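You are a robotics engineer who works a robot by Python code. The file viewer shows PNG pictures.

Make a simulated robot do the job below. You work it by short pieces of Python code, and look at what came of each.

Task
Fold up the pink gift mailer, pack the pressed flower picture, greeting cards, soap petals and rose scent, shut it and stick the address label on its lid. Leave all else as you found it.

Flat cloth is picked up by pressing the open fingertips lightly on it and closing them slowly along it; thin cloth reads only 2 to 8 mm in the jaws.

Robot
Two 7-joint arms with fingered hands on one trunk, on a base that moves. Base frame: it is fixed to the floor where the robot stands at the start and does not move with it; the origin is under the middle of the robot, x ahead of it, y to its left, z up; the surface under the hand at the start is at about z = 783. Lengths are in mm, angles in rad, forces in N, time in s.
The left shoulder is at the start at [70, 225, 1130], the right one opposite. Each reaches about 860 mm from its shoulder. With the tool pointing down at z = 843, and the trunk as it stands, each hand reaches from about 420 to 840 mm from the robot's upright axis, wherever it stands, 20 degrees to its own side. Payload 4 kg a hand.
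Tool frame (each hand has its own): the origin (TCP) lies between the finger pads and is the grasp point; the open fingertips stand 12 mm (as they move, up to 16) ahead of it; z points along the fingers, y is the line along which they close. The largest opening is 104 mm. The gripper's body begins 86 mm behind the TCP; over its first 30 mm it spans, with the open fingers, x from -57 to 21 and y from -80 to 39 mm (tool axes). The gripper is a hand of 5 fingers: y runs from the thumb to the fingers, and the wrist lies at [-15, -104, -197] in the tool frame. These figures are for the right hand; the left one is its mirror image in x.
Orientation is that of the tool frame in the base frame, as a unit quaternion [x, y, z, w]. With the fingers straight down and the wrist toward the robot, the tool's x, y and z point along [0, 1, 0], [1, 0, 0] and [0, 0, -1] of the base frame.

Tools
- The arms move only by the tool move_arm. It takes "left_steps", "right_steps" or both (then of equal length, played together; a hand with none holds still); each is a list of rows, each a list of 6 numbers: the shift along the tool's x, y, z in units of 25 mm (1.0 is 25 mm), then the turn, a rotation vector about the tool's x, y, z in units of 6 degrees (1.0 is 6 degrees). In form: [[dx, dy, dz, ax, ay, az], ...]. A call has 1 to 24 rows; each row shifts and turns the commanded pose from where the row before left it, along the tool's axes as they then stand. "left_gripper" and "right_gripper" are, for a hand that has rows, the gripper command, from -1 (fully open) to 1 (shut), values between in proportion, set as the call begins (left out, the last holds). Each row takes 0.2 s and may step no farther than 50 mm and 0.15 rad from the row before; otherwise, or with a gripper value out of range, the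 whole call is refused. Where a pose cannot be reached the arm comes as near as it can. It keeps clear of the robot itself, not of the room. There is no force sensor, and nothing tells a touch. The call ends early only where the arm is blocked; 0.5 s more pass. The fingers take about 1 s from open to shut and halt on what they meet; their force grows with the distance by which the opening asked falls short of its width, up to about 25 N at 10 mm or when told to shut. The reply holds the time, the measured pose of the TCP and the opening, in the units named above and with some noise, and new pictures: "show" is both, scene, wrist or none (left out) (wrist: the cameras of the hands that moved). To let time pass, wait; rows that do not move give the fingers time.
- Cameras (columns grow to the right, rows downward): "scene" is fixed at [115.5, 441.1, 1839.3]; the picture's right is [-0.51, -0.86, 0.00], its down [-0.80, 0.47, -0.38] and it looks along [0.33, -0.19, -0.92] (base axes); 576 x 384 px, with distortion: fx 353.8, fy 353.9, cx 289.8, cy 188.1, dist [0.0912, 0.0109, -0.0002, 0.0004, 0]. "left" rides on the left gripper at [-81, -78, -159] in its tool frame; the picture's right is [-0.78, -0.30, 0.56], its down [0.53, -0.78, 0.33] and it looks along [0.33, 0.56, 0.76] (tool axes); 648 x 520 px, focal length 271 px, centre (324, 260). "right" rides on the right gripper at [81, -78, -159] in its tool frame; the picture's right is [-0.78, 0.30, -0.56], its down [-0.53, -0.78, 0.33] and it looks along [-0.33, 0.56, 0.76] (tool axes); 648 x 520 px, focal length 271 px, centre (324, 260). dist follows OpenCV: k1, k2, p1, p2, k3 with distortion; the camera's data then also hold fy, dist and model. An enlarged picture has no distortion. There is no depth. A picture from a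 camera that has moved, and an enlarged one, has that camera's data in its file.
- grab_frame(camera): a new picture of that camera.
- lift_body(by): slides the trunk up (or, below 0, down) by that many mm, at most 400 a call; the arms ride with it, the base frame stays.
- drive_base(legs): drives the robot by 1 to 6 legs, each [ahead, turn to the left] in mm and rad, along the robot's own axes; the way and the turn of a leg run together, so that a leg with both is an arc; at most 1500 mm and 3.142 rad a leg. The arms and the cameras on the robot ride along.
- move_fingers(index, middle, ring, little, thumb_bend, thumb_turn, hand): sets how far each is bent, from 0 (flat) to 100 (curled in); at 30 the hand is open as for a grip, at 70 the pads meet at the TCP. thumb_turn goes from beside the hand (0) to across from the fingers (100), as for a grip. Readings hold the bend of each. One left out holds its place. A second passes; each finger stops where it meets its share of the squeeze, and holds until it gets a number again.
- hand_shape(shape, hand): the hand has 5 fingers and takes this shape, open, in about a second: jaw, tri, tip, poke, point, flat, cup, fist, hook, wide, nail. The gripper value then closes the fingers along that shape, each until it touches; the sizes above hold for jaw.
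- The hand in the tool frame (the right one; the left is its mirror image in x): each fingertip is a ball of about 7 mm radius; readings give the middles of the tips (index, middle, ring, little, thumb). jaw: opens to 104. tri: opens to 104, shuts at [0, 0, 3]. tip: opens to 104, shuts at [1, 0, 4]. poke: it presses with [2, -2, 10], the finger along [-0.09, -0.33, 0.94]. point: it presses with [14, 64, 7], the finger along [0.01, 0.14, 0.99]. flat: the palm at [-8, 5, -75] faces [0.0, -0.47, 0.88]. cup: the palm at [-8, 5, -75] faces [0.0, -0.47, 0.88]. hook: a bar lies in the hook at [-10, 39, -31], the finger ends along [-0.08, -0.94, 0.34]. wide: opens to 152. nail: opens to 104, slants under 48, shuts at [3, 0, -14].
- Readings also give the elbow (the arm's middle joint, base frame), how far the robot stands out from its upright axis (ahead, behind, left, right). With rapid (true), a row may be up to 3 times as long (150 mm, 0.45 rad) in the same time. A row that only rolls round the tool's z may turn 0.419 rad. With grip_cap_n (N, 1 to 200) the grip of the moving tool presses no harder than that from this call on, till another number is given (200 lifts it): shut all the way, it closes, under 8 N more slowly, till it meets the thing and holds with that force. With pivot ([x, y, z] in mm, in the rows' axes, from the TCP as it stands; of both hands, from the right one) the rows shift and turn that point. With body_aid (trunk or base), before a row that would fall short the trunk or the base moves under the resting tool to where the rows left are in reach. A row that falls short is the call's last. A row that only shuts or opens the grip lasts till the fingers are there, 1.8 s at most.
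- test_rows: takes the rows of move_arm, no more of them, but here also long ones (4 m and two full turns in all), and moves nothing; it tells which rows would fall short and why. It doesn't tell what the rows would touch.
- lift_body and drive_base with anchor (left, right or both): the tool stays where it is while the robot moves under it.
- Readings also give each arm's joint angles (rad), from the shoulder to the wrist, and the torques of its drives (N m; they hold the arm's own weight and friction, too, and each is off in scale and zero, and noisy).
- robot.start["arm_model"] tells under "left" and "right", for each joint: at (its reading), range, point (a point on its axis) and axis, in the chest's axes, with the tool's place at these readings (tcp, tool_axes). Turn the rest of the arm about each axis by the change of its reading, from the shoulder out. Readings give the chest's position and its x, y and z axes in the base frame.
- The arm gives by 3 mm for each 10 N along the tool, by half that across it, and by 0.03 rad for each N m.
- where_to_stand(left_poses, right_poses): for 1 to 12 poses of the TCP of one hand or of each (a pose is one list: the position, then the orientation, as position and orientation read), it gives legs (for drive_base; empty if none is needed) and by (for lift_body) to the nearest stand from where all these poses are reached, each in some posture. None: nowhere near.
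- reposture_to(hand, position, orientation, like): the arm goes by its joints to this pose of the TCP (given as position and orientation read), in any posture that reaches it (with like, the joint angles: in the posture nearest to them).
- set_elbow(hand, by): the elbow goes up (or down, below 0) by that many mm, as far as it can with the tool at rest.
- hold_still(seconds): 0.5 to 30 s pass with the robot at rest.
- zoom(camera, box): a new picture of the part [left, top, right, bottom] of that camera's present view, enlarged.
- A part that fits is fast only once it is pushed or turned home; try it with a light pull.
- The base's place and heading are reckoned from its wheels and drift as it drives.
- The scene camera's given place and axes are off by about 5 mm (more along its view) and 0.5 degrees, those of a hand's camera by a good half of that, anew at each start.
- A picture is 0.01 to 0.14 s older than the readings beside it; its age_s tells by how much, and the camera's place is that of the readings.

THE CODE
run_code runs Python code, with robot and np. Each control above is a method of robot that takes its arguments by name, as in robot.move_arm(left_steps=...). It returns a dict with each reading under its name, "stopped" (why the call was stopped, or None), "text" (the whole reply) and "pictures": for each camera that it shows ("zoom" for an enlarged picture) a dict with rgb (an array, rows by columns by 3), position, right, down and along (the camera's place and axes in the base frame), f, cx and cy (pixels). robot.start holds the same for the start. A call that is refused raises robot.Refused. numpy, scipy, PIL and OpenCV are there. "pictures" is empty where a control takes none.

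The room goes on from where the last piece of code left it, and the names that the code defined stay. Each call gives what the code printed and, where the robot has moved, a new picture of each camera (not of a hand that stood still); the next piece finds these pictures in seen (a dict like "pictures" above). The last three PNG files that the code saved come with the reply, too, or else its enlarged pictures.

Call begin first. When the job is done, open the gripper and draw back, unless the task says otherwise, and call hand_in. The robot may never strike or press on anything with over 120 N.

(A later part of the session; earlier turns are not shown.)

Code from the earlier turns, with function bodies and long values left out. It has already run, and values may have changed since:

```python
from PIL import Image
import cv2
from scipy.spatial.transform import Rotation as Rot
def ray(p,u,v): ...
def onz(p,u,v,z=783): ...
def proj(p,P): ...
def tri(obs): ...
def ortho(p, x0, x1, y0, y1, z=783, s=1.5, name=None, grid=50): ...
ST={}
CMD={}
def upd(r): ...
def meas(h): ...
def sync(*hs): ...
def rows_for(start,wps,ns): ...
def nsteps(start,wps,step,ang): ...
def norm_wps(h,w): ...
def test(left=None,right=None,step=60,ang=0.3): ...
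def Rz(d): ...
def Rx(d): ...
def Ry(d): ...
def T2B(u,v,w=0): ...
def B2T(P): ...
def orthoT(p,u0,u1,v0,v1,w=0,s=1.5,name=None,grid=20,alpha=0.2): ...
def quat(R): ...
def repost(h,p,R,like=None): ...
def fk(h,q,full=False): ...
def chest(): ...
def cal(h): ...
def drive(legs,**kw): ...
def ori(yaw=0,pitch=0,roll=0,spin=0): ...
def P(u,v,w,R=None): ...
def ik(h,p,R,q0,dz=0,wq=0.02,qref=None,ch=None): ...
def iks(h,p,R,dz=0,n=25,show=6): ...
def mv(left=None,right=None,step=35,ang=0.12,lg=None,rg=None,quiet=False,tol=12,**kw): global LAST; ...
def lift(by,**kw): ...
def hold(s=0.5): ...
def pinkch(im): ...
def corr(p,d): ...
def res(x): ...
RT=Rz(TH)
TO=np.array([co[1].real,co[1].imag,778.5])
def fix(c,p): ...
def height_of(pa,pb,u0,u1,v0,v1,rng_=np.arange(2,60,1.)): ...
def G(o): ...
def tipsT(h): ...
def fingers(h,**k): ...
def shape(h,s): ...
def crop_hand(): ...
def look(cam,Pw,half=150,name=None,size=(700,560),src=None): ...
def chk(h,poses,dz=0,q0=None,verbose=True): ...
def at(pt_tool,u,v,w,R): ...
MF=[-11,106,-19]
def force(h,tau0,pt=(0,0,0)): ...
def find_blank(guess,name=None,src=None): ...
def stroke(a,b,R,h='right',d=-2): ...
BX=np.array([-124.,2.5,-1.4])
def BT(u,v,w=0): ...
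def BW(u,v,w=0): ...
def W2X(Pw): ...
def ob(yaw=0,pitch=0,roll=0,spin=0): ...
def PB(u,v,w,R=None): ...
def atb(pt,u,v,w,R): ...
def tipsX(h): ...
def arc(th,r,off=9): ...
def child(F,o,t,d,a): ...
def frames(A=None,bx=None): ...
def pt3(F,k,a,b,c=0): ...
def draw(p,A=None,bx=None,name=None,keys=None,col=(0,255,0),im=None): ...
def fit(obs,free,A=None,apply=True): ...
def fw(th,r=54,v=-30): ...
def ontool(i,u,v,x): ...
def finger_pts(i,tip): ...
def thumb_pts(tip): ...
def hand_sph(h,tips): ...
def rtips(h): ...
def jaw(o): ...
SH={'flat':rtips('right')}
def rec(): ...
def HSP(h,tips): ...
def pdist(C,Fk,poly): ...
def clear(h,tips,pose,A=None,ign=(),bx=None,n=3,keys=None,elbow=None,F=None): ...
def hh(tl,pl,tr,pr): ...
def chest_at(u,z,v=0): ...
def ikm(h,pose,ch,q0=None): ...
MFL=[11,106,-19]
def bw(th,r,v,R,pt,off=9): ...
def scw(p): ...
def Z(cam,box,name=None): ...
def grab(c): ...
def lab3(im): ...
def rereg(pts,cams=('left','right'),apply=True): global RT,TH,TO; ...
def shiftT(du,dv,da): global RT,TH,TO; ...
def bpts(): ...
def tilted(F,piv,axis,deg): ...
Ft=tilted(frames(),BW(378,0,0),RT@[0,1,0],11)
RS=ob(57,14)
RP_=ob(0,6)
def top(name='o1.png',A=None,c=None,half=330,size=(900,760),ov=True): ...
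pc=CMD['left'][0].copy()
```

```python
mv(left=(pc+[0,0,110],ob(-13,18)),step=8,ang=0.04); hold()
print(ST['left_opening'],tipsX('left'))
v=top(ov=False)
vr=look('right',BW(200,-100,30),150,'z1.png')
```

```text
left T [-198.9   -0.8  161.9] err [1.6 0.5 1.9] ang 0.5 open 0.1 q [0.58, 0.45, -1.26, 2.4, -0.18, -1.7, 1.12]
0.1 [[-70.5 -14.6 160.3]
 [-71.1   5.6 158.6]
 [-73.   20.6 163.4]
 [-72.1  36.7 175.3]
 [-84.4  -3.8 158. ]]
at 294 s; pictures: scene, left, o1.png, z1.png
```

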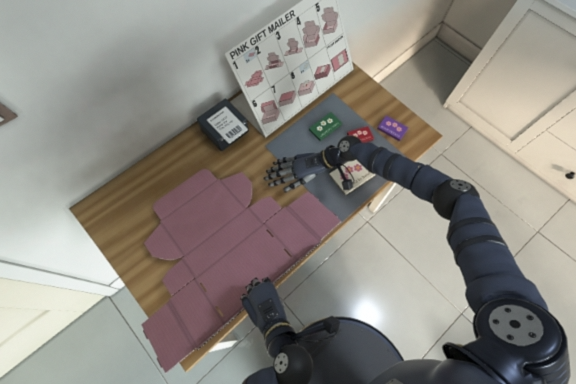

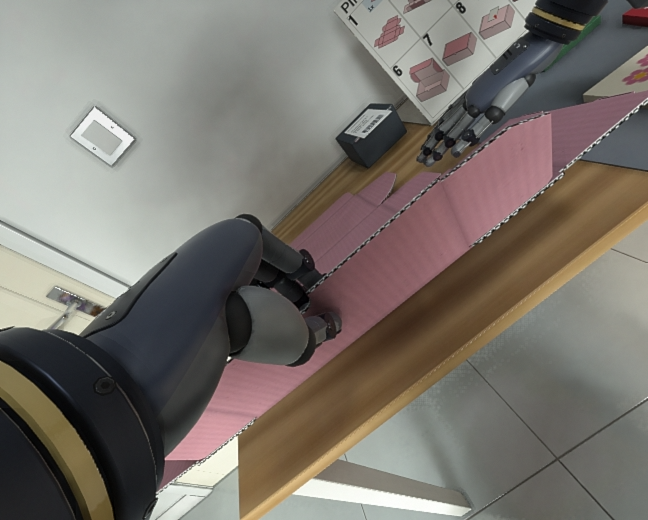

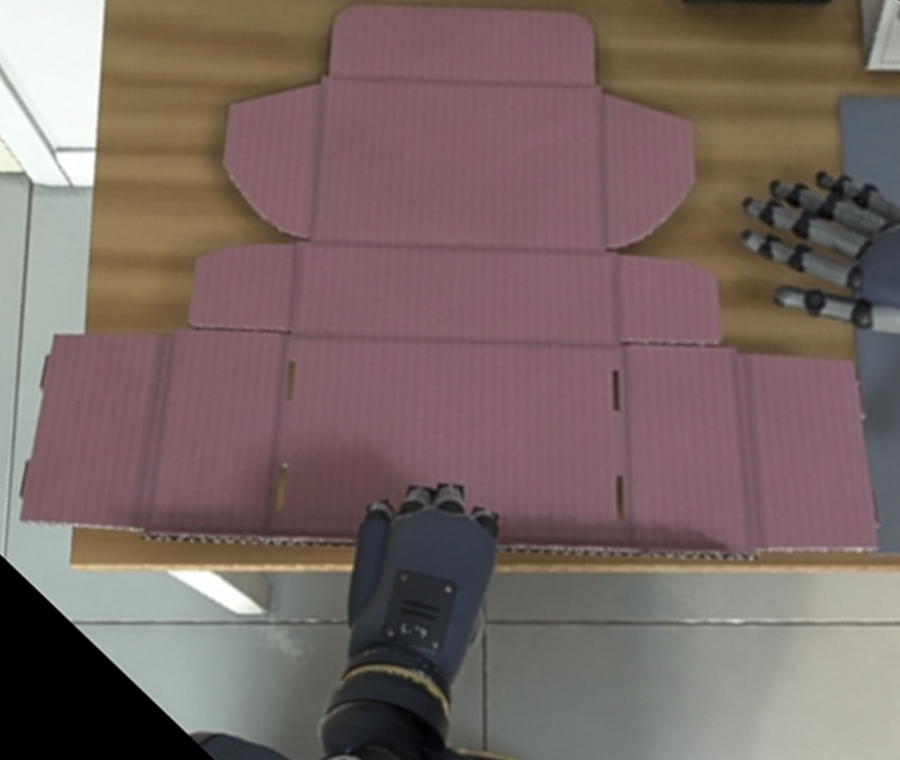

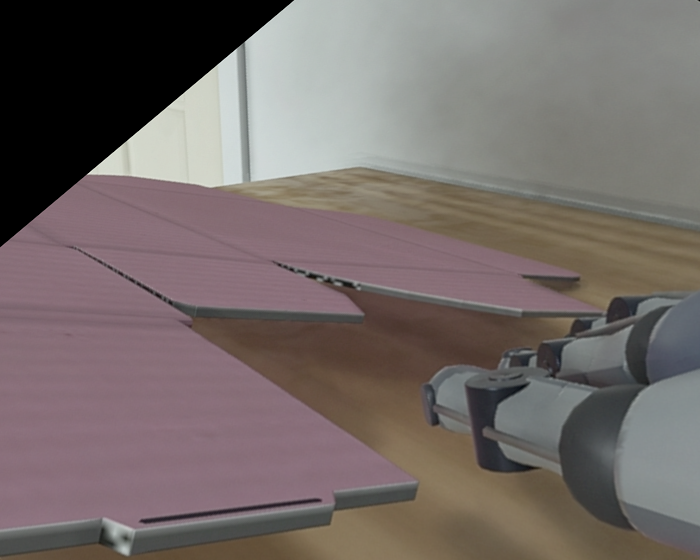

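```python
for nm,a,b in[('dust66',(694,168),(521,312)),('dust122',(693,123),(603,312)),('ear',(716,276),(362,316)),('side',(856,358),(416,483)),('lidhinge',(609,249),(276,262))]:
    X,e=tri([(v,*a),(vr,*b)]); print(nm,W2X(X),e)
print(tipsX('right'), W2X(grab('right')['position']))
```

```text
dust66 [ 220.9 -179.    34.1] [3.1, 3.1]
dust122 [ 263.7 -183.1   24.4] [0.3, 0.3]
ear [ 131.5 -190.5   55.6] [0.5, 0.5]
side [  66.1 -282.6   73.2] [2.2, 2.2]
lidhinge [ 153.  -114.3   50. ] [0.0, 0.0]
[[ 166.1 -219.2   37.7]
 [ 190.  -221.5   37.7]
 [ 203.1 -241.1   39.5]
 [ 208.3 -272.6   47.4]
 [ 118.1 -239.3   52.3]] [  -3.2 -350.4  132.6]
at 294 s; pictures: none, as the robot has not moved
```

```python
RS=ob(58,17)
mv(right=[atb(MF,205,-215,12,RS),atb(MF,245,-140,12,RS)],step=12); print(tipsX('right'))
look('right',BW(200,-100,30),150,'z1.png')
mv(left=(pc+[0,0,40],ob(-12,10)),step=10,ang=0.04)
mv(left=(pc+RT@[2,0,2],ob(-12,4)),step=8,ang=0.04)
mv(left=(None,None),lg=G(45)); hold(0.5)
mv(left=(pc+[0,0,85],None),step=20)
v=top(ov=True)
```

```text
right T [  62.3 -213.2  -35.9] err [-0.1  1.7  1.3] ang 0.2 open 0.1 q [0.92, 0.34, -1.08, 0.43, 2.2, -0.86, -1.66]
[[ 220.  -135.4   16.3]
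 [ 244.3 -139.1   14.1]
 [ 257.6 -158.6   15.4]
 [ 263.  -190.4   21.8]
 [ 172.2 -158.6   25.1]]
left T [-197.6    0.6   92. ] err [2.8 1.9 2. ] ang 0.3 open 0.1 q [0.52, 0.47, -1.26, 2.24, -0.11, -1.58, 1.16]
left T [-195.3    0.1   54.5] err [3.2 1.3 2.5] ang 0.5 open 0.1 q [0.5, 0.46, -1.24, 2.13, -0.03, -1.52, 1.14]
left T [-195.4   -0.2   54.6] err [3.1 1.1 2.6] ang 0.5 open 44.9 q [0.5, 0.46, -1.24, 2.13, -0.03, -1.52, 1.13]
left T [-198.5   -1.8  138.7] err [ 2.  -0.5  3.7] ang 0.6 open 44.6 q [0.62, 0.4, -1.16, 2.29, 0.11, -1.77, 1.09]
at 304 s; pictures: scene, right, left, z1.png, o1.png
```

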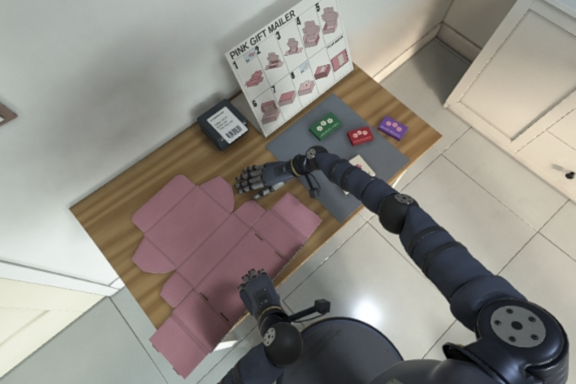

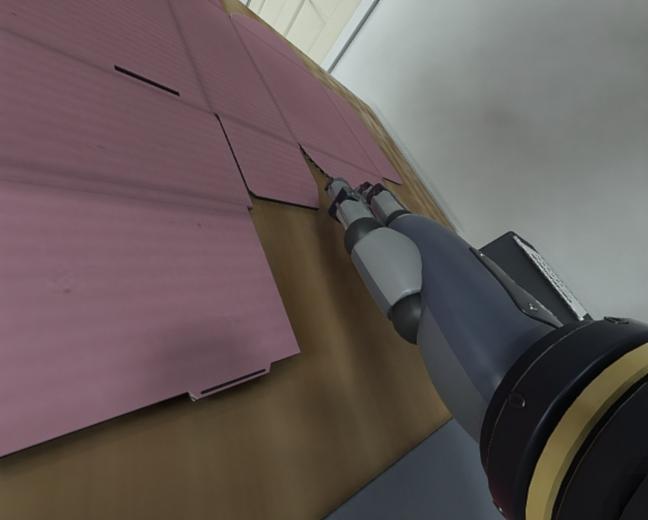

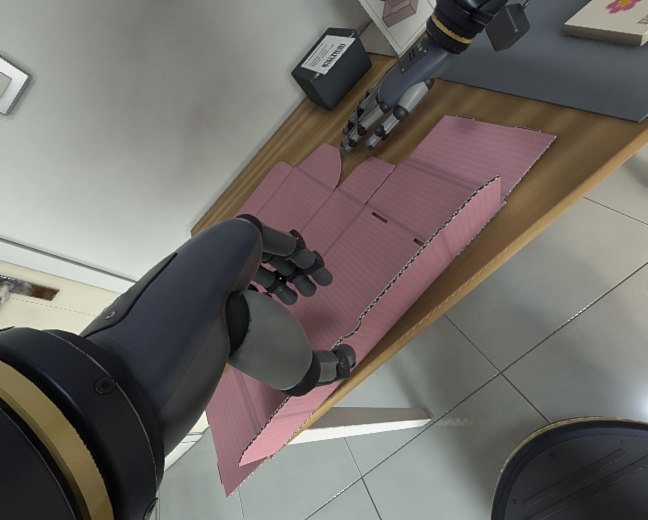

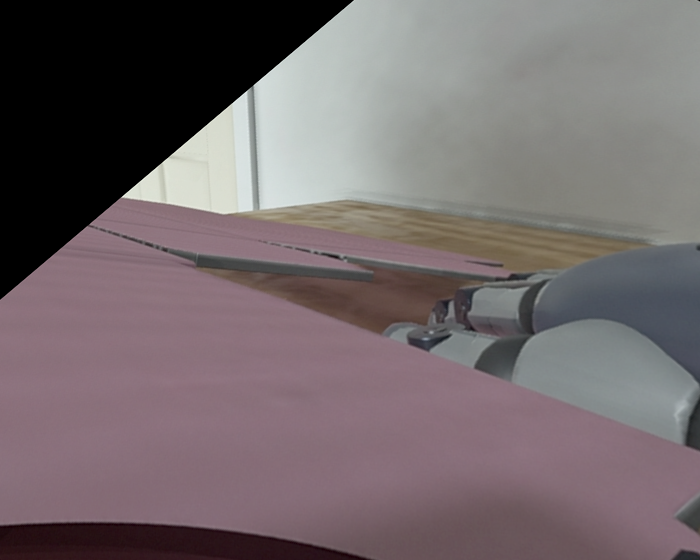

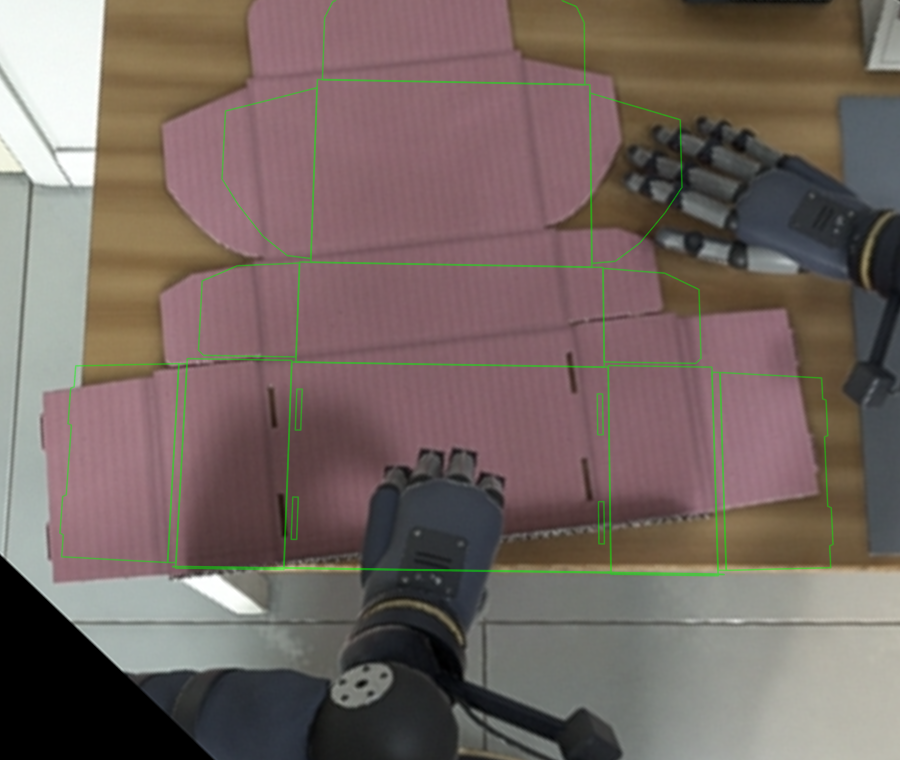

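```python
fit([(v,272,407,'base',40.5,112),(v,282,515,'base',-40.5,112),(v,572,372,'base',40.5,-112),(v,587,479,'base',-40.5,-112),(v,162,125,'dl',70.5,122),(v,611,76,'dr',70.5,122)],['U','V','Y'])
def chest_at(u,z,v=0,hd=0): return (np.r_[T2B(u,v)[:2],z],RT@Rz(hd))
BXs=BX.copy(); BX[:]=[-112,5,0]
poses={'pinch':('left',PB(-80,-5,50,ob(-10,6))),'pinchup':('left',PB(-80,-5,190,ob(-12,10))),
 'holdA':('left',atb(MFL,25,-10,6,ob(-90,12))),'holdB':('left',atb(MFL,-15,10,6,ob(-90,12))),
 'scoop':('right',atb(MF,215,-110,10,ob(78,20))),'lev':('right',atb(MF,215,-110,70,ob(78,34))),'up':('right',bw(75,148,-110,ob(80,25),MF)),
 'p2a':('right',bw(55,60,-90,ob(95,45),SH['point'][0])),'p2b':('right',bw(135,62,-90,ob(90,45),SH['point'][0]))}
BX[:]=BXs
for u,hd in((-594,15),(-560,10),(-560,20),(-530,15),(-530,25)):
    for z in(1190,1230):
        print(u,hd,z,{k:round(float(ikm(h,p,chest_at(u,z,0,hd))[0]),2) for k,(h,p) in poses.items()})
```

```text
{'U': -104.0, 'V': 17.0, 'Y': 7.0} res [ 0.9  1.   1.3  0.9 -0.6  1.7 -0.2  0.9 -2.  -3.2  0.5 -1.8]
-594 15 1190 {'pinch': 0.35, 'pinchup': 0.15, 'holdA': 0.46, 'holdB': 0.6, 'scoop': 0.55, 'lev': 0.45, 'up': 0.5, 'p2a': -2.6, 'p2b': 0.3}
-594 15 1230 {'pinch': 0.38, 'pinchup': 0.28, 'holdA': 0.55, 'holdB': 0.55, 'scoop': -4.18, 'lev': -11.1, 'up': 0.51, 'p2a': -26.48, 'p2b': 0.29}
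-560 10 1190 {'pinch': 0.37, 'pinchup': 0.06, 'holdA': 0.66, 'holdB': 0.7, 'scoop': 0.57, 'lev': 0.46, 'up': 0.54, 'p2a': 0.19, 'p2b': 0.33}
-560 10 1230 {'pinch': 0.45, 'pinchup': 0.2, 'holdA': 0.62, 'holdB': 0.72, 'scoop': 0.48, 'lev': 0.4, 'up': 0.55, 'p2a': -10.83, 'p2b': 0.31}
-560 20 1190 {'pinch': 0.34, 'pinchup': 0.13, 'holdA': 0.44, 'holdB': 0.58, 'scoop': 0.57, 'lev': 0.45, 'up': 0.47, 'p2a': 0.18, 'p2b': 0.31}
-560 20 1230 {'pinch': 0.37, 'pinchup': 0.26, 'holdA': 0.39, 'holdB': 0.53, 'scoop': 0.59, 'lev': 0.46, 'up': 0.5, 'p2a': 0.18, 'p2b': 0.3}
-530 15 1190 {'pinch': 0.35, 'pinchup': 0.06, 'holdA': 0.64, 'holdB': 0.7, 'scoop': 0.6, 'lev': 0.48, 'up': 0.53, 'p2a': 0.2, 'p2b': 0.34}
-530 15 1230 {'pinch': 0.44, 'pinchup': 0.18, 'holdA': 0.59, 'holdB': 0.72, 'scoop': 0.61, 'lev': 0.48, 'up': 0.55, 'p2a': 0.2, 'p2b': 0.33}
-530 25 1190 {'pinch': 0.33, 'pinchup': 0.12, 'holdA': 0.41, 'holdB': 0.56, 'scoop': 0.58, 'lev': 0.44, 'up': 0.41, 'p2a': 0.19, 'p2b': 0.29}
-530 25 1230 {'pinch': 0.37, 'pinchup': 0.23, 'holdA': 0.36, 'holdB': 0.51, 'scoop': 0.6, 'lev': 0.45, 'up': 0.46, 'p2a': 0.18, 'p2b': 0.29}
at 304 s; pictures: none, as the robot has not moved
```

```python
def rereg(pts,cams=('left','right'),apply=True):
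    sc=Z('scene',[60,60,450,384],'zs.png'); A=[];B=[]; s=2
    for c in cams:
        p=grab(c)
        for u,v in pts:
            t=orthoT(sc,u-22,u+22,v-22,v+22,w=1,s=s,grid=0); im=orthoT(p,u-37,u+37,v-37,v+37,w=1,s=s,grid=0)
            if (im.sum(2)==0).any() or (t.sum(2)==0).any(): continue
            m=cv2.matchTemplate(lab3(im),lab3(t),cv2.TM_CCOEFF_NORMED); i,j=np.unravel_index(m.argmax(),m.shape)
            if m.max()<0.85 or not(0<i<60 and 0<j<60): continue
            A.append(u+1j*v); B.append(u-(i-30)/s+1j*(v-(j-30)/s))
    A=np.array(A);B=np.array(B); k=np.ones(len(A),bool)
    for it in range(3):
        r=np.sum((B[k]-B[k].mean())*np.conj(A[k]-A[k].mean())); r/=abs(r); t=B[k].mean()-r*A[k].mean(); e=np.abs(r*A+t-B); k=e<max(2.5,np.median(e)*2)
    print('shift',np.round(t,1),'rot',round(np.degrees(np.angle(r)),2),'res',e.round(1))
    if apply: shiftT(t.real,t.imag,np.degrees(np.angle(r)))
mv(right=[at(MF,90,-190,80,ori(57,14)),P(-100,-260,150,ori(20,5))],left=[P(-170,30,160),P(-170,140,160,ori(-25,5))],quiet=True)
drive([[0,float(np.radians(17.8))],[60,0]]); hold(); sync()
mv(right=P(-80,-230,140,ori(25,5)),left=P(-100,230,140,ori(-15,5))); hold(); sync()
rereg(bpts()); v=top()
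```

```text
base [-149.6, 371.8, 0.486] stopped None T [-547.5   13.5    2.8] hd 15.5
left T [-100.8  230.2  141.3] err [-0.8  0.2  1.3] ang 0.3 open 44.6 q [0.68, 0.71, -0.94, 2.13, 0.6, -1.24, 0.6]
right T [ -81.6 -228.9  138.2] err [-1.6  1.1 -1.8] ang 0.2 open 96.3 q [1.05, 1.75, -1.62, 2.35, 0.55, -0.56, 1.0]
shift (0.6+6j) rot 0.55 res [1.2 1.2 1.6 1.6 1.6 1.6 0.7 1.5 1.1 1.2 2.2 1.5 1.6 2.6 2.  1.8 4.  3.8]
at 313 s; pictures: scene, right, left, zs.png, o1.png
```

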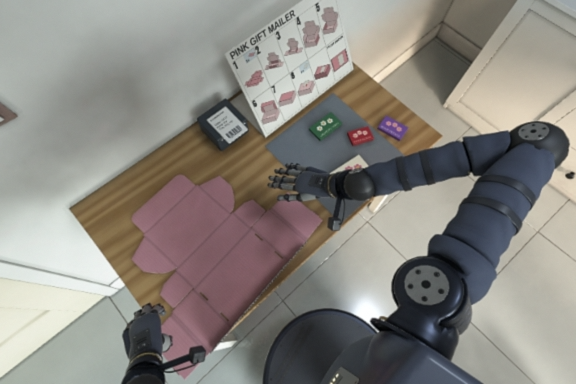

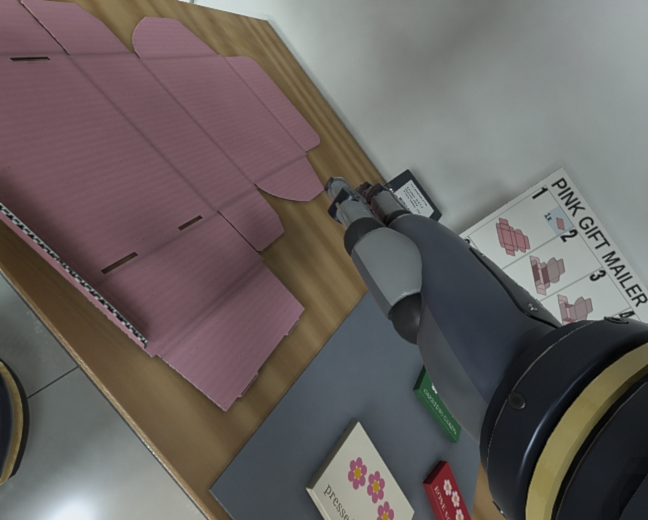

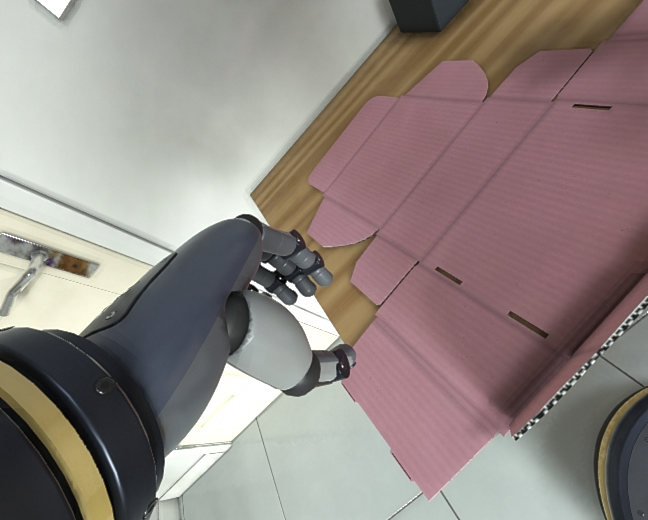

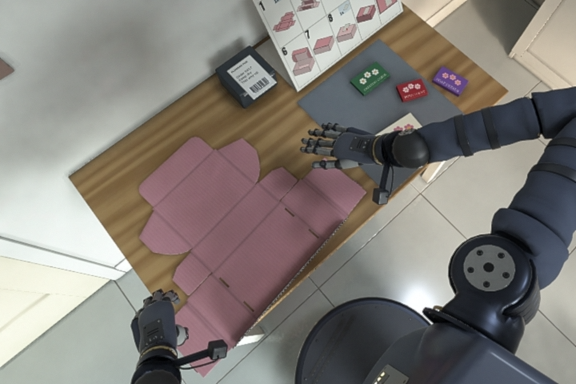

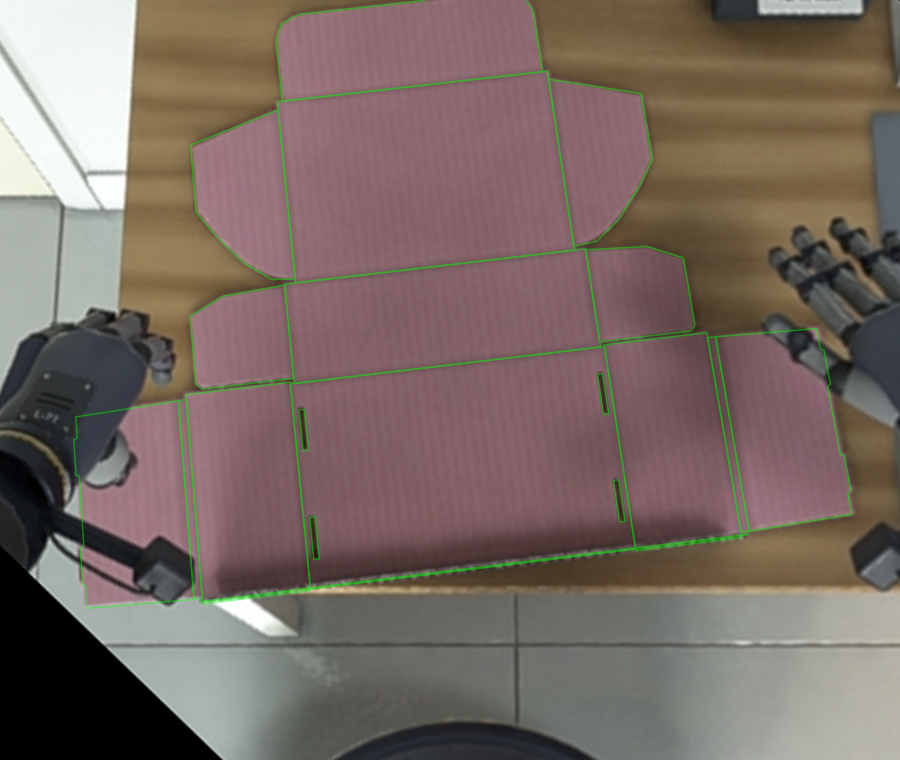

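```python
def elbow(h,by):
    upd(robot.set_elbow(hand=h,by=by)); print(h,np.round(ST[h+'_joint angles'],2).tolist(),B2T(ST[h+'_elbow']))
elbow('right',-120)
RS=ori(78,20)
mv(right=[at(MF,70,-215,130,ori(60,15)),at(MF,92,-215,40,RS)])
mv(left=[PB(-60,60,140,ob(-12,6)),PB(-84,-5,120,ob(-10,6))],lg=G(40)); hold(); sync()
mv(left=PB(-79,-5,48),step=15)
mv(left=(None,None),lg=1); hold(0.6); print(ST['left_opening'],tipsX('left'))
mv(left=P(-191,0,62,ori(-11,6)),step=5,ang=0.03)
mv(left=P(-188,0,185,ori(-12,12)),step=10,ang=0.04); hold()
v=top(ov=False,c=T2B(-40,0,40))
vr=look('right',T2B(90,-100,40),170,'z1.png')
```

```text
right [2.2, 1.95, -2.56, 2.35, 0.78, -0.79, 0.54] [-414.6 -506.8  370.9]
right T [  62.6 -303.8  -12.5] err [ 0.8 -0.   1.6] ang 0.2 open 96.3 q [0.74, 0.96, -1.2, 0.61, 2.68, -1.26, -2.05]
left T [-187.5    1.8  116.5] err [-0.7 -0.  -3.5] ang 0.4 open 40.8 q [0.54, 0.07, -1.37, 2.11, -0.12, -1.8, 1.07]
left T [-178.5    2.3   48.4] err [ 3.3 -0.1  0.4] ang 0.0 open 40.8 q [0.48, 0.13, -1.42, 1.97, -0.18, -1.59, 1.14]
left T [-178.7    2.4   48.6] err [3.1 0.  0.6] ang 0.2 open 0.0 q [0.48, 0.13, -1.42, 1.97, -0.18, -1.59, 1.14]
0.1 [[-71.9 -10.5  45.8]
 [-71.7   4.6  44.9]
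 [-71.   20.4  49.3]
 [-67.   35.7  61. ]
 [-83.2  -4.5  46.5]]
left T [-189.    -0.6   63.3] err [ 2.  -0.6  1.3] ang 0.5 open 0.1 q [0.52, 0.18, -1.43, 2.05, -0.11, -1.54, 1.05]
left T [-186.7    0.4  186.1] err [1.3 0.4 1.1] ang 0.2 open 0.1 q [0.64, 0.07, -1.32, 2.27, -0.04, -1.82, 0.96]
at 331 s; pictures: scene, right, left, o1.png, z1.png
```

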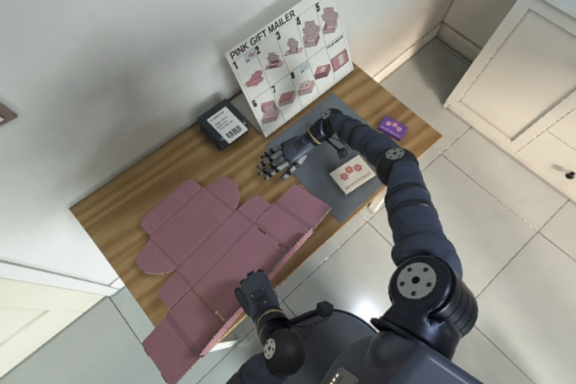

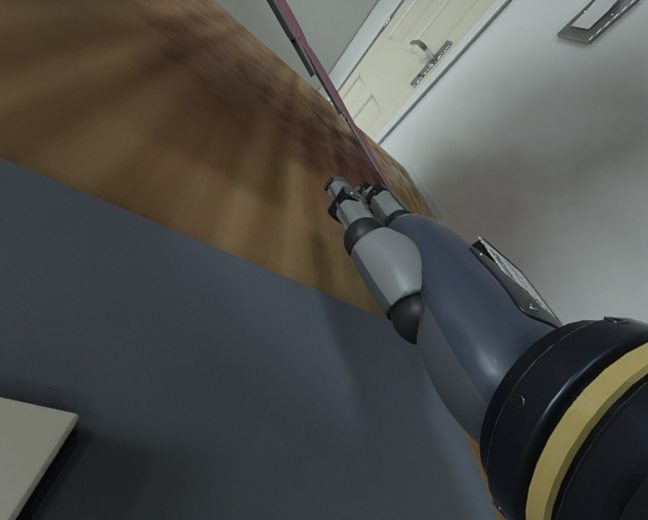

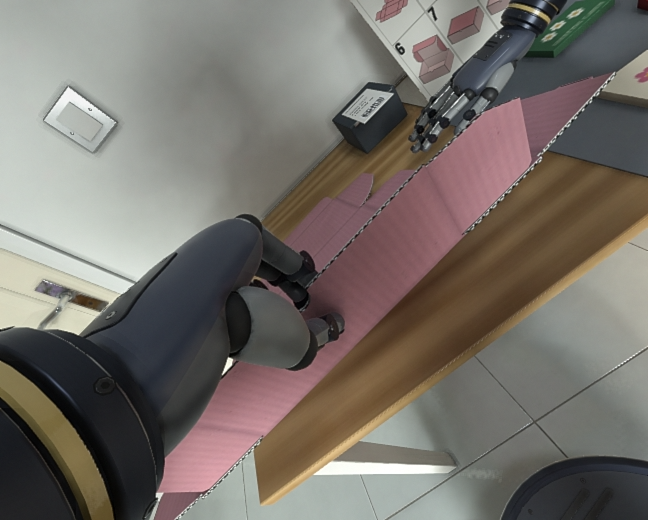

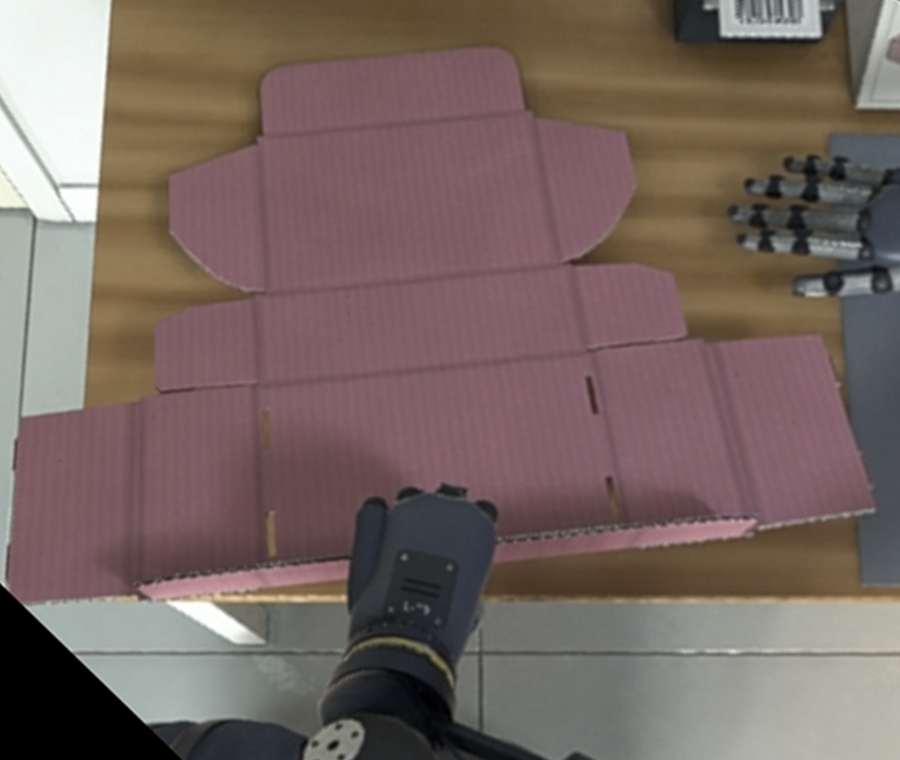

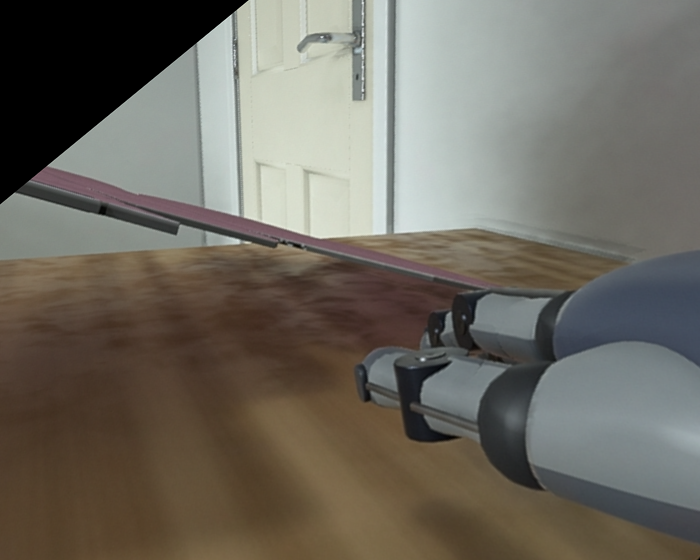

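```python
X,e=tri([(v,672,274),(vr,278,243)]); print('ear',B2T(X),e)
X,e=tri([(v,822,336),(vr,179,230)]); print('side',B2T(X),e)
for nm,px,w in[('d66r',(636,186),35),('d122r',(626,133),22),('d66l',(170,232),35),('hinge r',(571,264),55)]: print(nm,B2T(onz(v,*px,TO[2]+w)))
a=B2T(onz(v,636,186,TO[2]+35)); b=B2T(onz(v,170,232,TO[2]+35)); yw=np.degrees(np.arctan2(a[0]-b[0],b[1]-a[1])); m=(a+b)/2
BX[:]=[*(m[:2]-(Rz(yw)@[221,0,0])[:2]),yw]; print(BX)
RS=ob(76,20)
chk('right',[atb(MF,215,-200,11,RS),atb(MF,222,-105,11,RS),atb(MF,225,-105,50,ob(76,29))])
```

```text
ear [  33.7 -161.2   70.5] [1.0, 1.0]
side [ -19.2 -261.6   91.6] [0.7, 0.7]
d66r [ 115.6 -142.6   35. ]
d122r [ 165.4 -138.3   22. ]
d66l [ 75.4 211.   35. ]
hinge r [ 45.2 -89.2  55. ]
[-124.1    9.2    6.5]
right [  89.1 -256.1  -43.1] err 22.1 margin 0.02 [0.88, 0.58, 0.12, 0.05, 1.24, -1.51, -2.19] elb [-153.5 -305.8  288. ]
right [  85.3 -160.9  -43.1] err 1829.3 margin 0.02 [-0.03, 2.55, 1.22, 0.05, 2.66, -1.99, -2.98] elb [-358.8 -347.5  732.1]
right [  89.5 -151.   -18. ] err 1126.7 margin 0.02 [-1.13, 2.55, 1.38, 0.05, 2.84, -1.99, -2.98] elb [-123. -283.  566.]
at 331 s; pictures: none, as the robot has not moved
```

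```python
mv(left=P(-188,50,185,ori(-16,12)),step=8,ang=0.03); hold()
v=top(ov=False,c=T2B(-40,0,40))
```

```text
left T [-185.6   50.1  188. ] err [2.4 0.1 3. ] ang 0.4 open 0.1 q [0.65, 0.26, -1.23, 2.39, 0.09, -1.71, 0.89]
at 333 s; pictures: scene, left, o1.png
```

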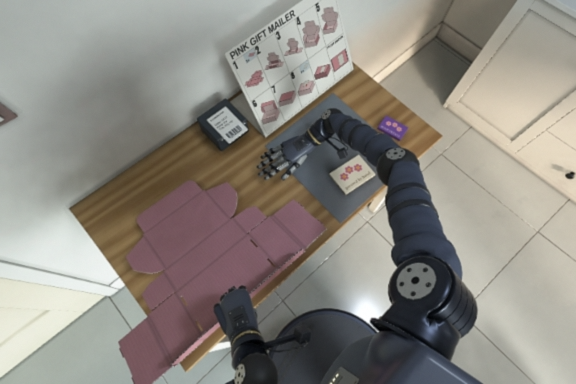

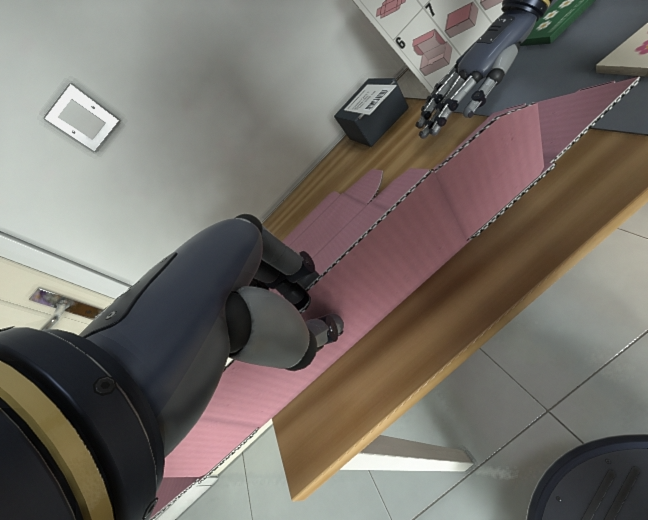

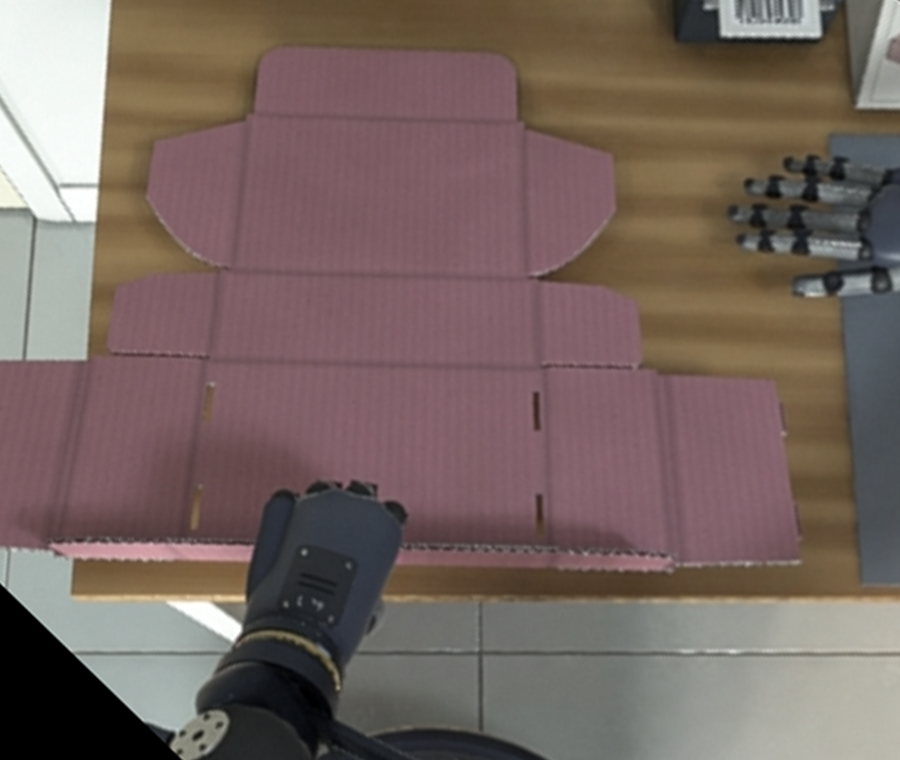

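```python
a=B2T(onz(v,615,208,TO[2]+35)); b=B2T(onz(v,147,197,TO[2]+35)); yw=np.degrees(np.arctan2(a[0]-b[0],b[1]-a[1])); m=(a+b)/2
BX[:]=[*(m[:2]-(Rz(yw)@[221,0,0])[:2]),yw]; print(BX)
RS=ob(77,21)
Ft=tilted(frames(),BW(378-20,0,0),RT@[0,1,0],15)
print(clear('right',SH['flat'],atb(MF,220,-108,10,RS),F=Ft,n=5))
sync('right')
mv(right=[atb(MF,200,-215,11,RS),atb(MF,220,-108,11,RS)],step=12); print(tipsX('right'))
v=top(ov=False,c=T2B(-40,0,40))
vr=look('right',BW(200,-100,30),120,'z1.png')
```

```text
[-120.5   55.6   -1. ]
[(-2, 'little0', 'dr'), (4, 'middle2', 'table'), (10, 'cam', 's2r'), (17, 'ring2', 'lid'), (27, 'index0', 'br')]
right T [  64.  -142.4  -44.6] err [-0.8  0.4  0.1] ang 0.4 open 96.3 q [0.57, 0.82, -0.94, 0.97, 2.36, -0.87, -1.76]
[[ 195.  -114.1   13. ]
 [ 219.2 -109.1   11.7]
 [ 238.4 -122.7   11.9]
 [ 254.9 -151.1   15.6]
 [ 157.5 -150.9   19.2]]
at 337 s; pictures: scene, right, o1.png, z1.png
```

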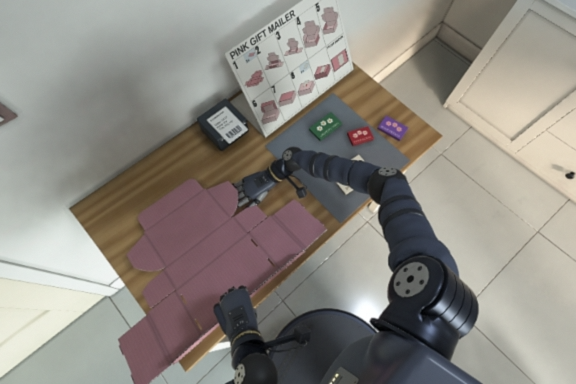

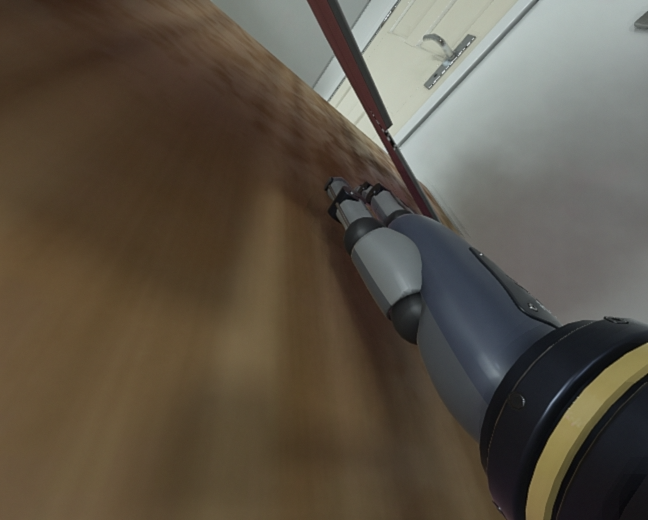

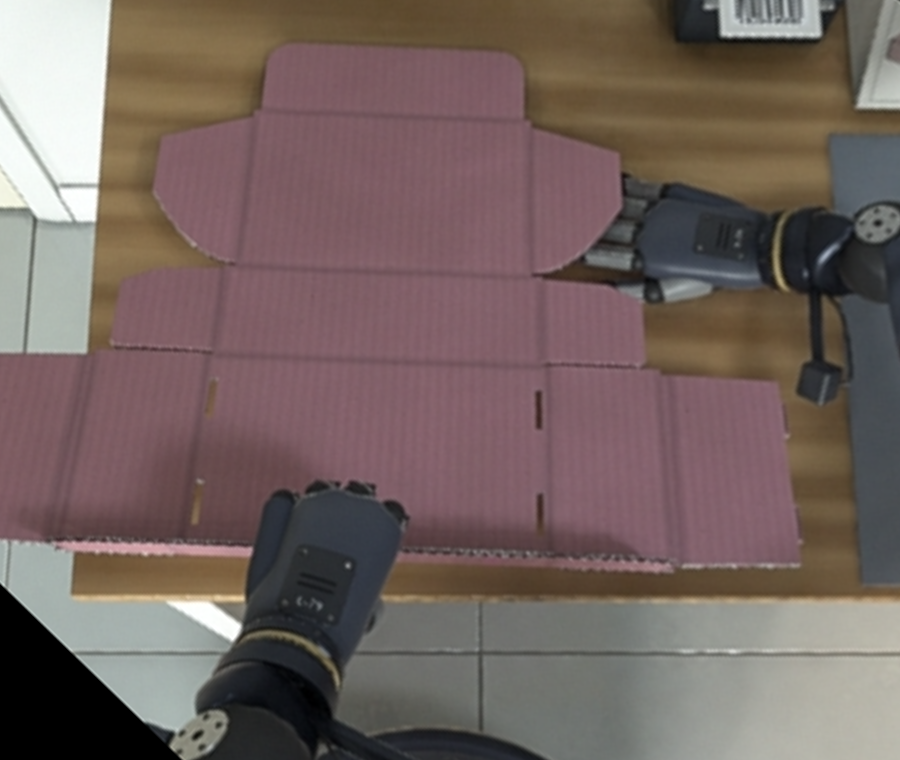

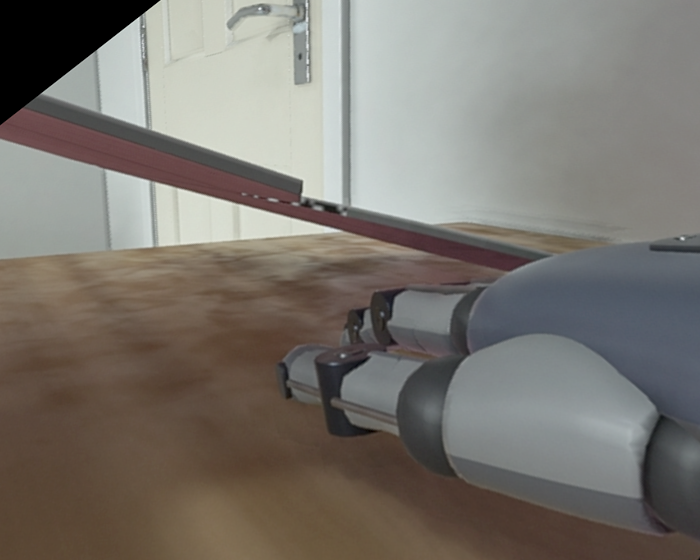

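```python
mv(right=at(MF,112,-42,52,ori(76,31)),left=P(-193,50,130,ori(-13,14)),step=8,ang=0.04)
mv(left=P(-197,50,48,ori(-12,16)),step=8,ang=0.04); hold()
v0=top('o2.png',ov=False,c=T2B(-40,0,40),size=(700,600))
mv(left=(None,None),lg=G(45)); hold(0.5)
mv(left=P(-208,50,135),step=20)
v=top(ov=False,c=T2B(-40,0,40))
```

```text
left T [-191.5   50.5  130.9] err [1.5 0.5 0.9] ang 0.3 open 0.1 q [0.54, 0.33, -1.35, 2.32, -0.12, -1.56, 0.98]
right T [  82.8 -115.3  -19.4] err [ 1.1  2.7 -0.5] ang 0.3 open 96.3 q [0.57, 0.75, -0.83, 0.87, 2.46, -0.99, -1.88]
left T [-194.5   50.    50.1] err [ 2.5 -0.   2.1] ang 0.5 open 0.1 q [0.42, 0.4, -1.46, 2.15, -0.34, -1.31, 1.1]
left T [-194.2   49.7   49.8] err [ 2.8 -0.3  1.8] ang 0.6 open 43.0 q [0.42, 0.4, -1.45, 2.14, -0.34, -1.31, 1.1]
left T [-206.3   48.6  136.7] err [ 1.7 -1.4  1.7] ang 0.6 open 43.1 q [0.49, 0.34, -1.39, 2.37, -0.22, -1.59, 0.99]
at 346 s; pictures: scene, right, left, o2.png, o1.png
```

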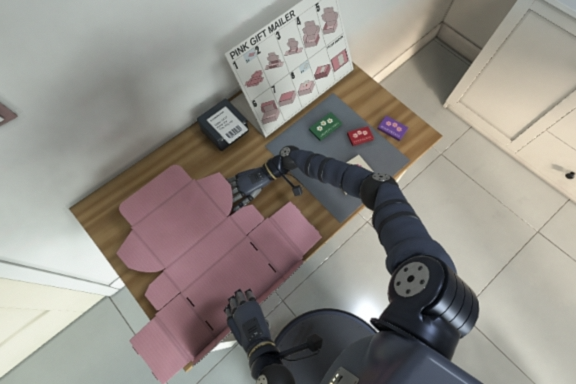

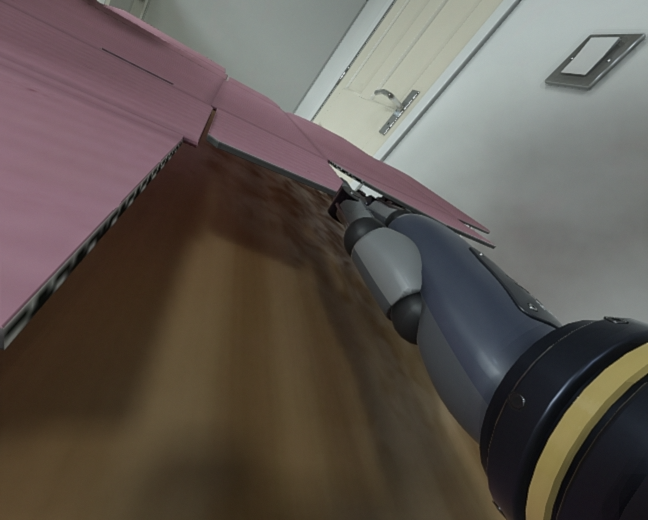

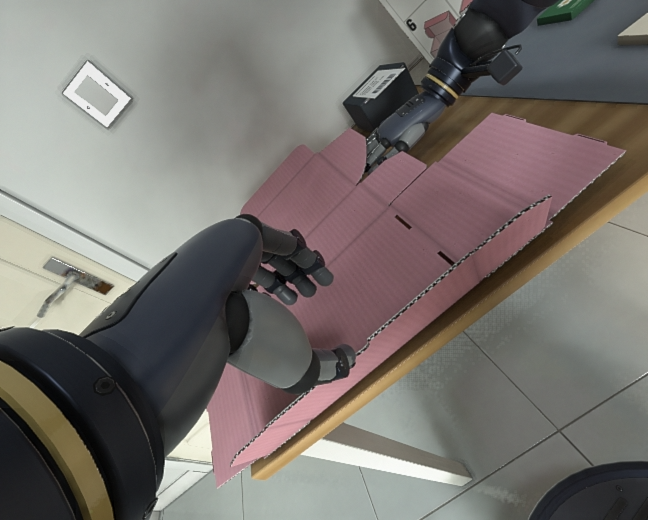

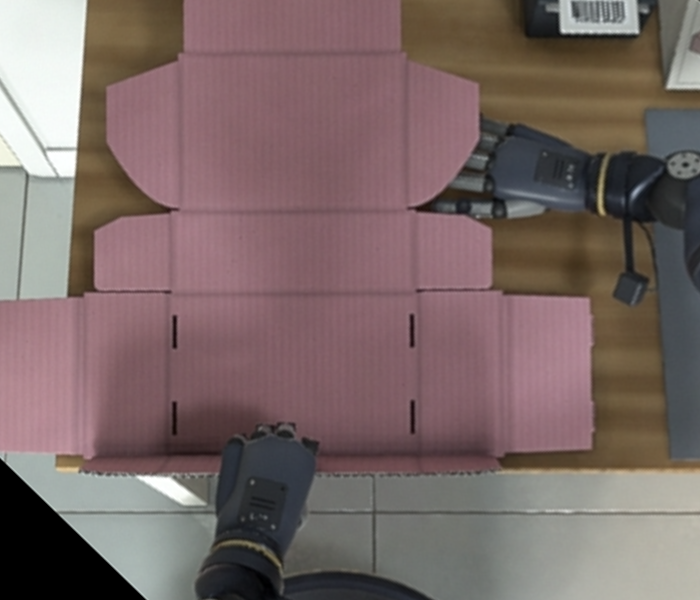

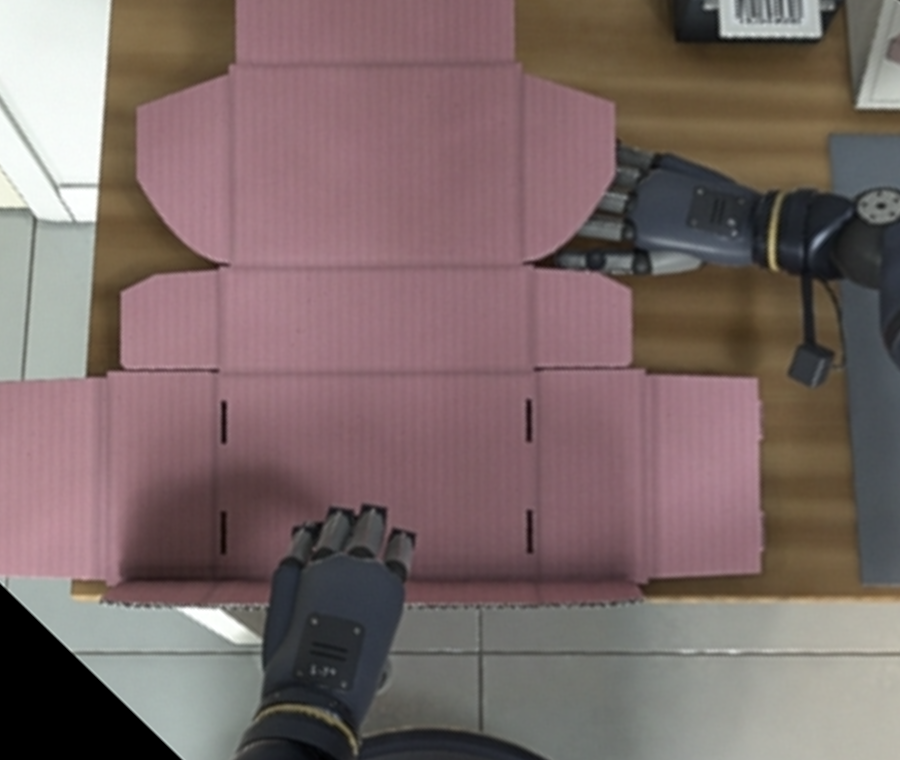

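```python
pts=[B2T(onz(v,*px,TO[2]+w)) for px,w in[((223,532),8),((529,531),8),((223,422),24),((529,420),24)]]; print(np.array(pts))
yw=np.degrees(np.arctan2(pts[1][0]-pts[0][0],pts[0][1]-pts[1][1])); BX[:]=[(pts[0][0]+pts[1][0])/2+41,(pts[0][1]+pts[1][1])/2,yw]; print(BX)
shape('left','flat') if False else None
IF=SH['flat'][0]
TUCK=SH['flat'].copy(); TUCK[4]=[33,38,-42]
for yaw,pt,uu in[(-90,12,20),(-80,12,25),(-75,10,30),(-90,12,-15),(-80,14,-5)]:
    po=atb(MFL,uu,-25,8,ob(yaw,pt)); s=ikm('left',po,chest())
    print(yaw,pt,uu,round(s[0],2),[clear('left',SH['flat'],po,dict(b=b,lid=15),ign=[('','base'),('','table')],elbow=s[2],n=2) for b in(70,90,110,133)])
for th in(20,40,60,75,90):
    po=bw(th,135,-100,ob(80,32),IF); s=ikm('right',po,chest())
    print(th,round(s[0],2),clear('right',TUCK,po,dict(b=th),elbow=s[2],n=4))
```

```text
[[-147.8  165.9    8. ]
 [-146.4  -58.9    8. ]
 [ -68.7  166.9   24. ]
 [ -66.1  -58.9   24. ]]
[-106.1   53.5    0.4]
-90 12 20 0.58 [[(10, 'little2', 'b'), (28, 'cam', 'fl')], [(5, 'little2', 'b'), (9, 'wrist', 'dl')], [(-19, 'wring', 'dl'), (-8, 'palm', 'bl')], [(-19, 'palm', 'dl'), (-16, 'palm', 'b')]]
-80 12 25 0.68 [[(11, 'little2', 'b'), (25, 'cam', 'fl')], [(6, 'little2', 'b'), (25, 'cam', 'fl')], [(-8, 'wring', 'dl'), (0, 'little2', 'b')], [(-22, 'wring', 'dl'), (-14, 'palm', 'b')]]
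-75 10 30 0.74 [[(10, 'little2', 'b'), (24, 'thumb0', 'f')], [(5, 'little2', 'b'), (24, 'thumb0', 'f')], [(-8, 'wrist', 'dl'), (-2, 'little2', 'b')], [(-22, 'wring', 'dl'), (-13, 'palm', 'b')]]
-90 12 -15 0.68 [[(2, 'thumb1', 'f'), (16, 'thumb0', 'fl')], [(2, 'thumb1', 'f'), (16, 'thumb0', 'fl')], [(-5, 'wring', 'dl'), (2, 'thumb1', 'f')], [(-26, 'wring', 'dl'), (-12, 'palm', 'lid')]]
-80 14 -5 0.75 [[(-3, 'thumb0', 'f'), (5, 'thumb0', 'fl')], [(-3, 'thumb0', 'f'), (5, 'thumb0', 'fl')], [(-3, 'thumb0', 'f'), (5, 'thumb0', 'fl')], [(-30, 'wring', 'dl'), (-3, 'thumb0', 'f')]]
20 0.37 [(-10, 'index0', 'dr'), (0, 'index2', 'lid'), (0, 'thumb0', 'table'), (17, 'thumb2', 'br')]
40 0.54 [(-9, 'index0', 'dr'), (-1, 'index2', 'lid'), (6, 'thumb1', 'br'), (37, 'thumb2', 'b')]
60 0.57 [(-9, 'index0', 'dr'), (-1, 'index2', 'lid'), (13, 'thumb1', 'br'), (40, 'thumb2', 'b')]
75 0.6 [(-10, 'index0', 'dr'), (-1, 'index2', 'lid'), (25, 'thumb1', 'br'), (45, 'thumb2', 'b')]
90 0.63 [(-10, 'index0', 'dr'), (0, 'index2', 'lid'), (37, 'thumb1', 'br'), (49, 'index2', 'b')]
at 346 s; pictures: none, as the robot has not moved
```

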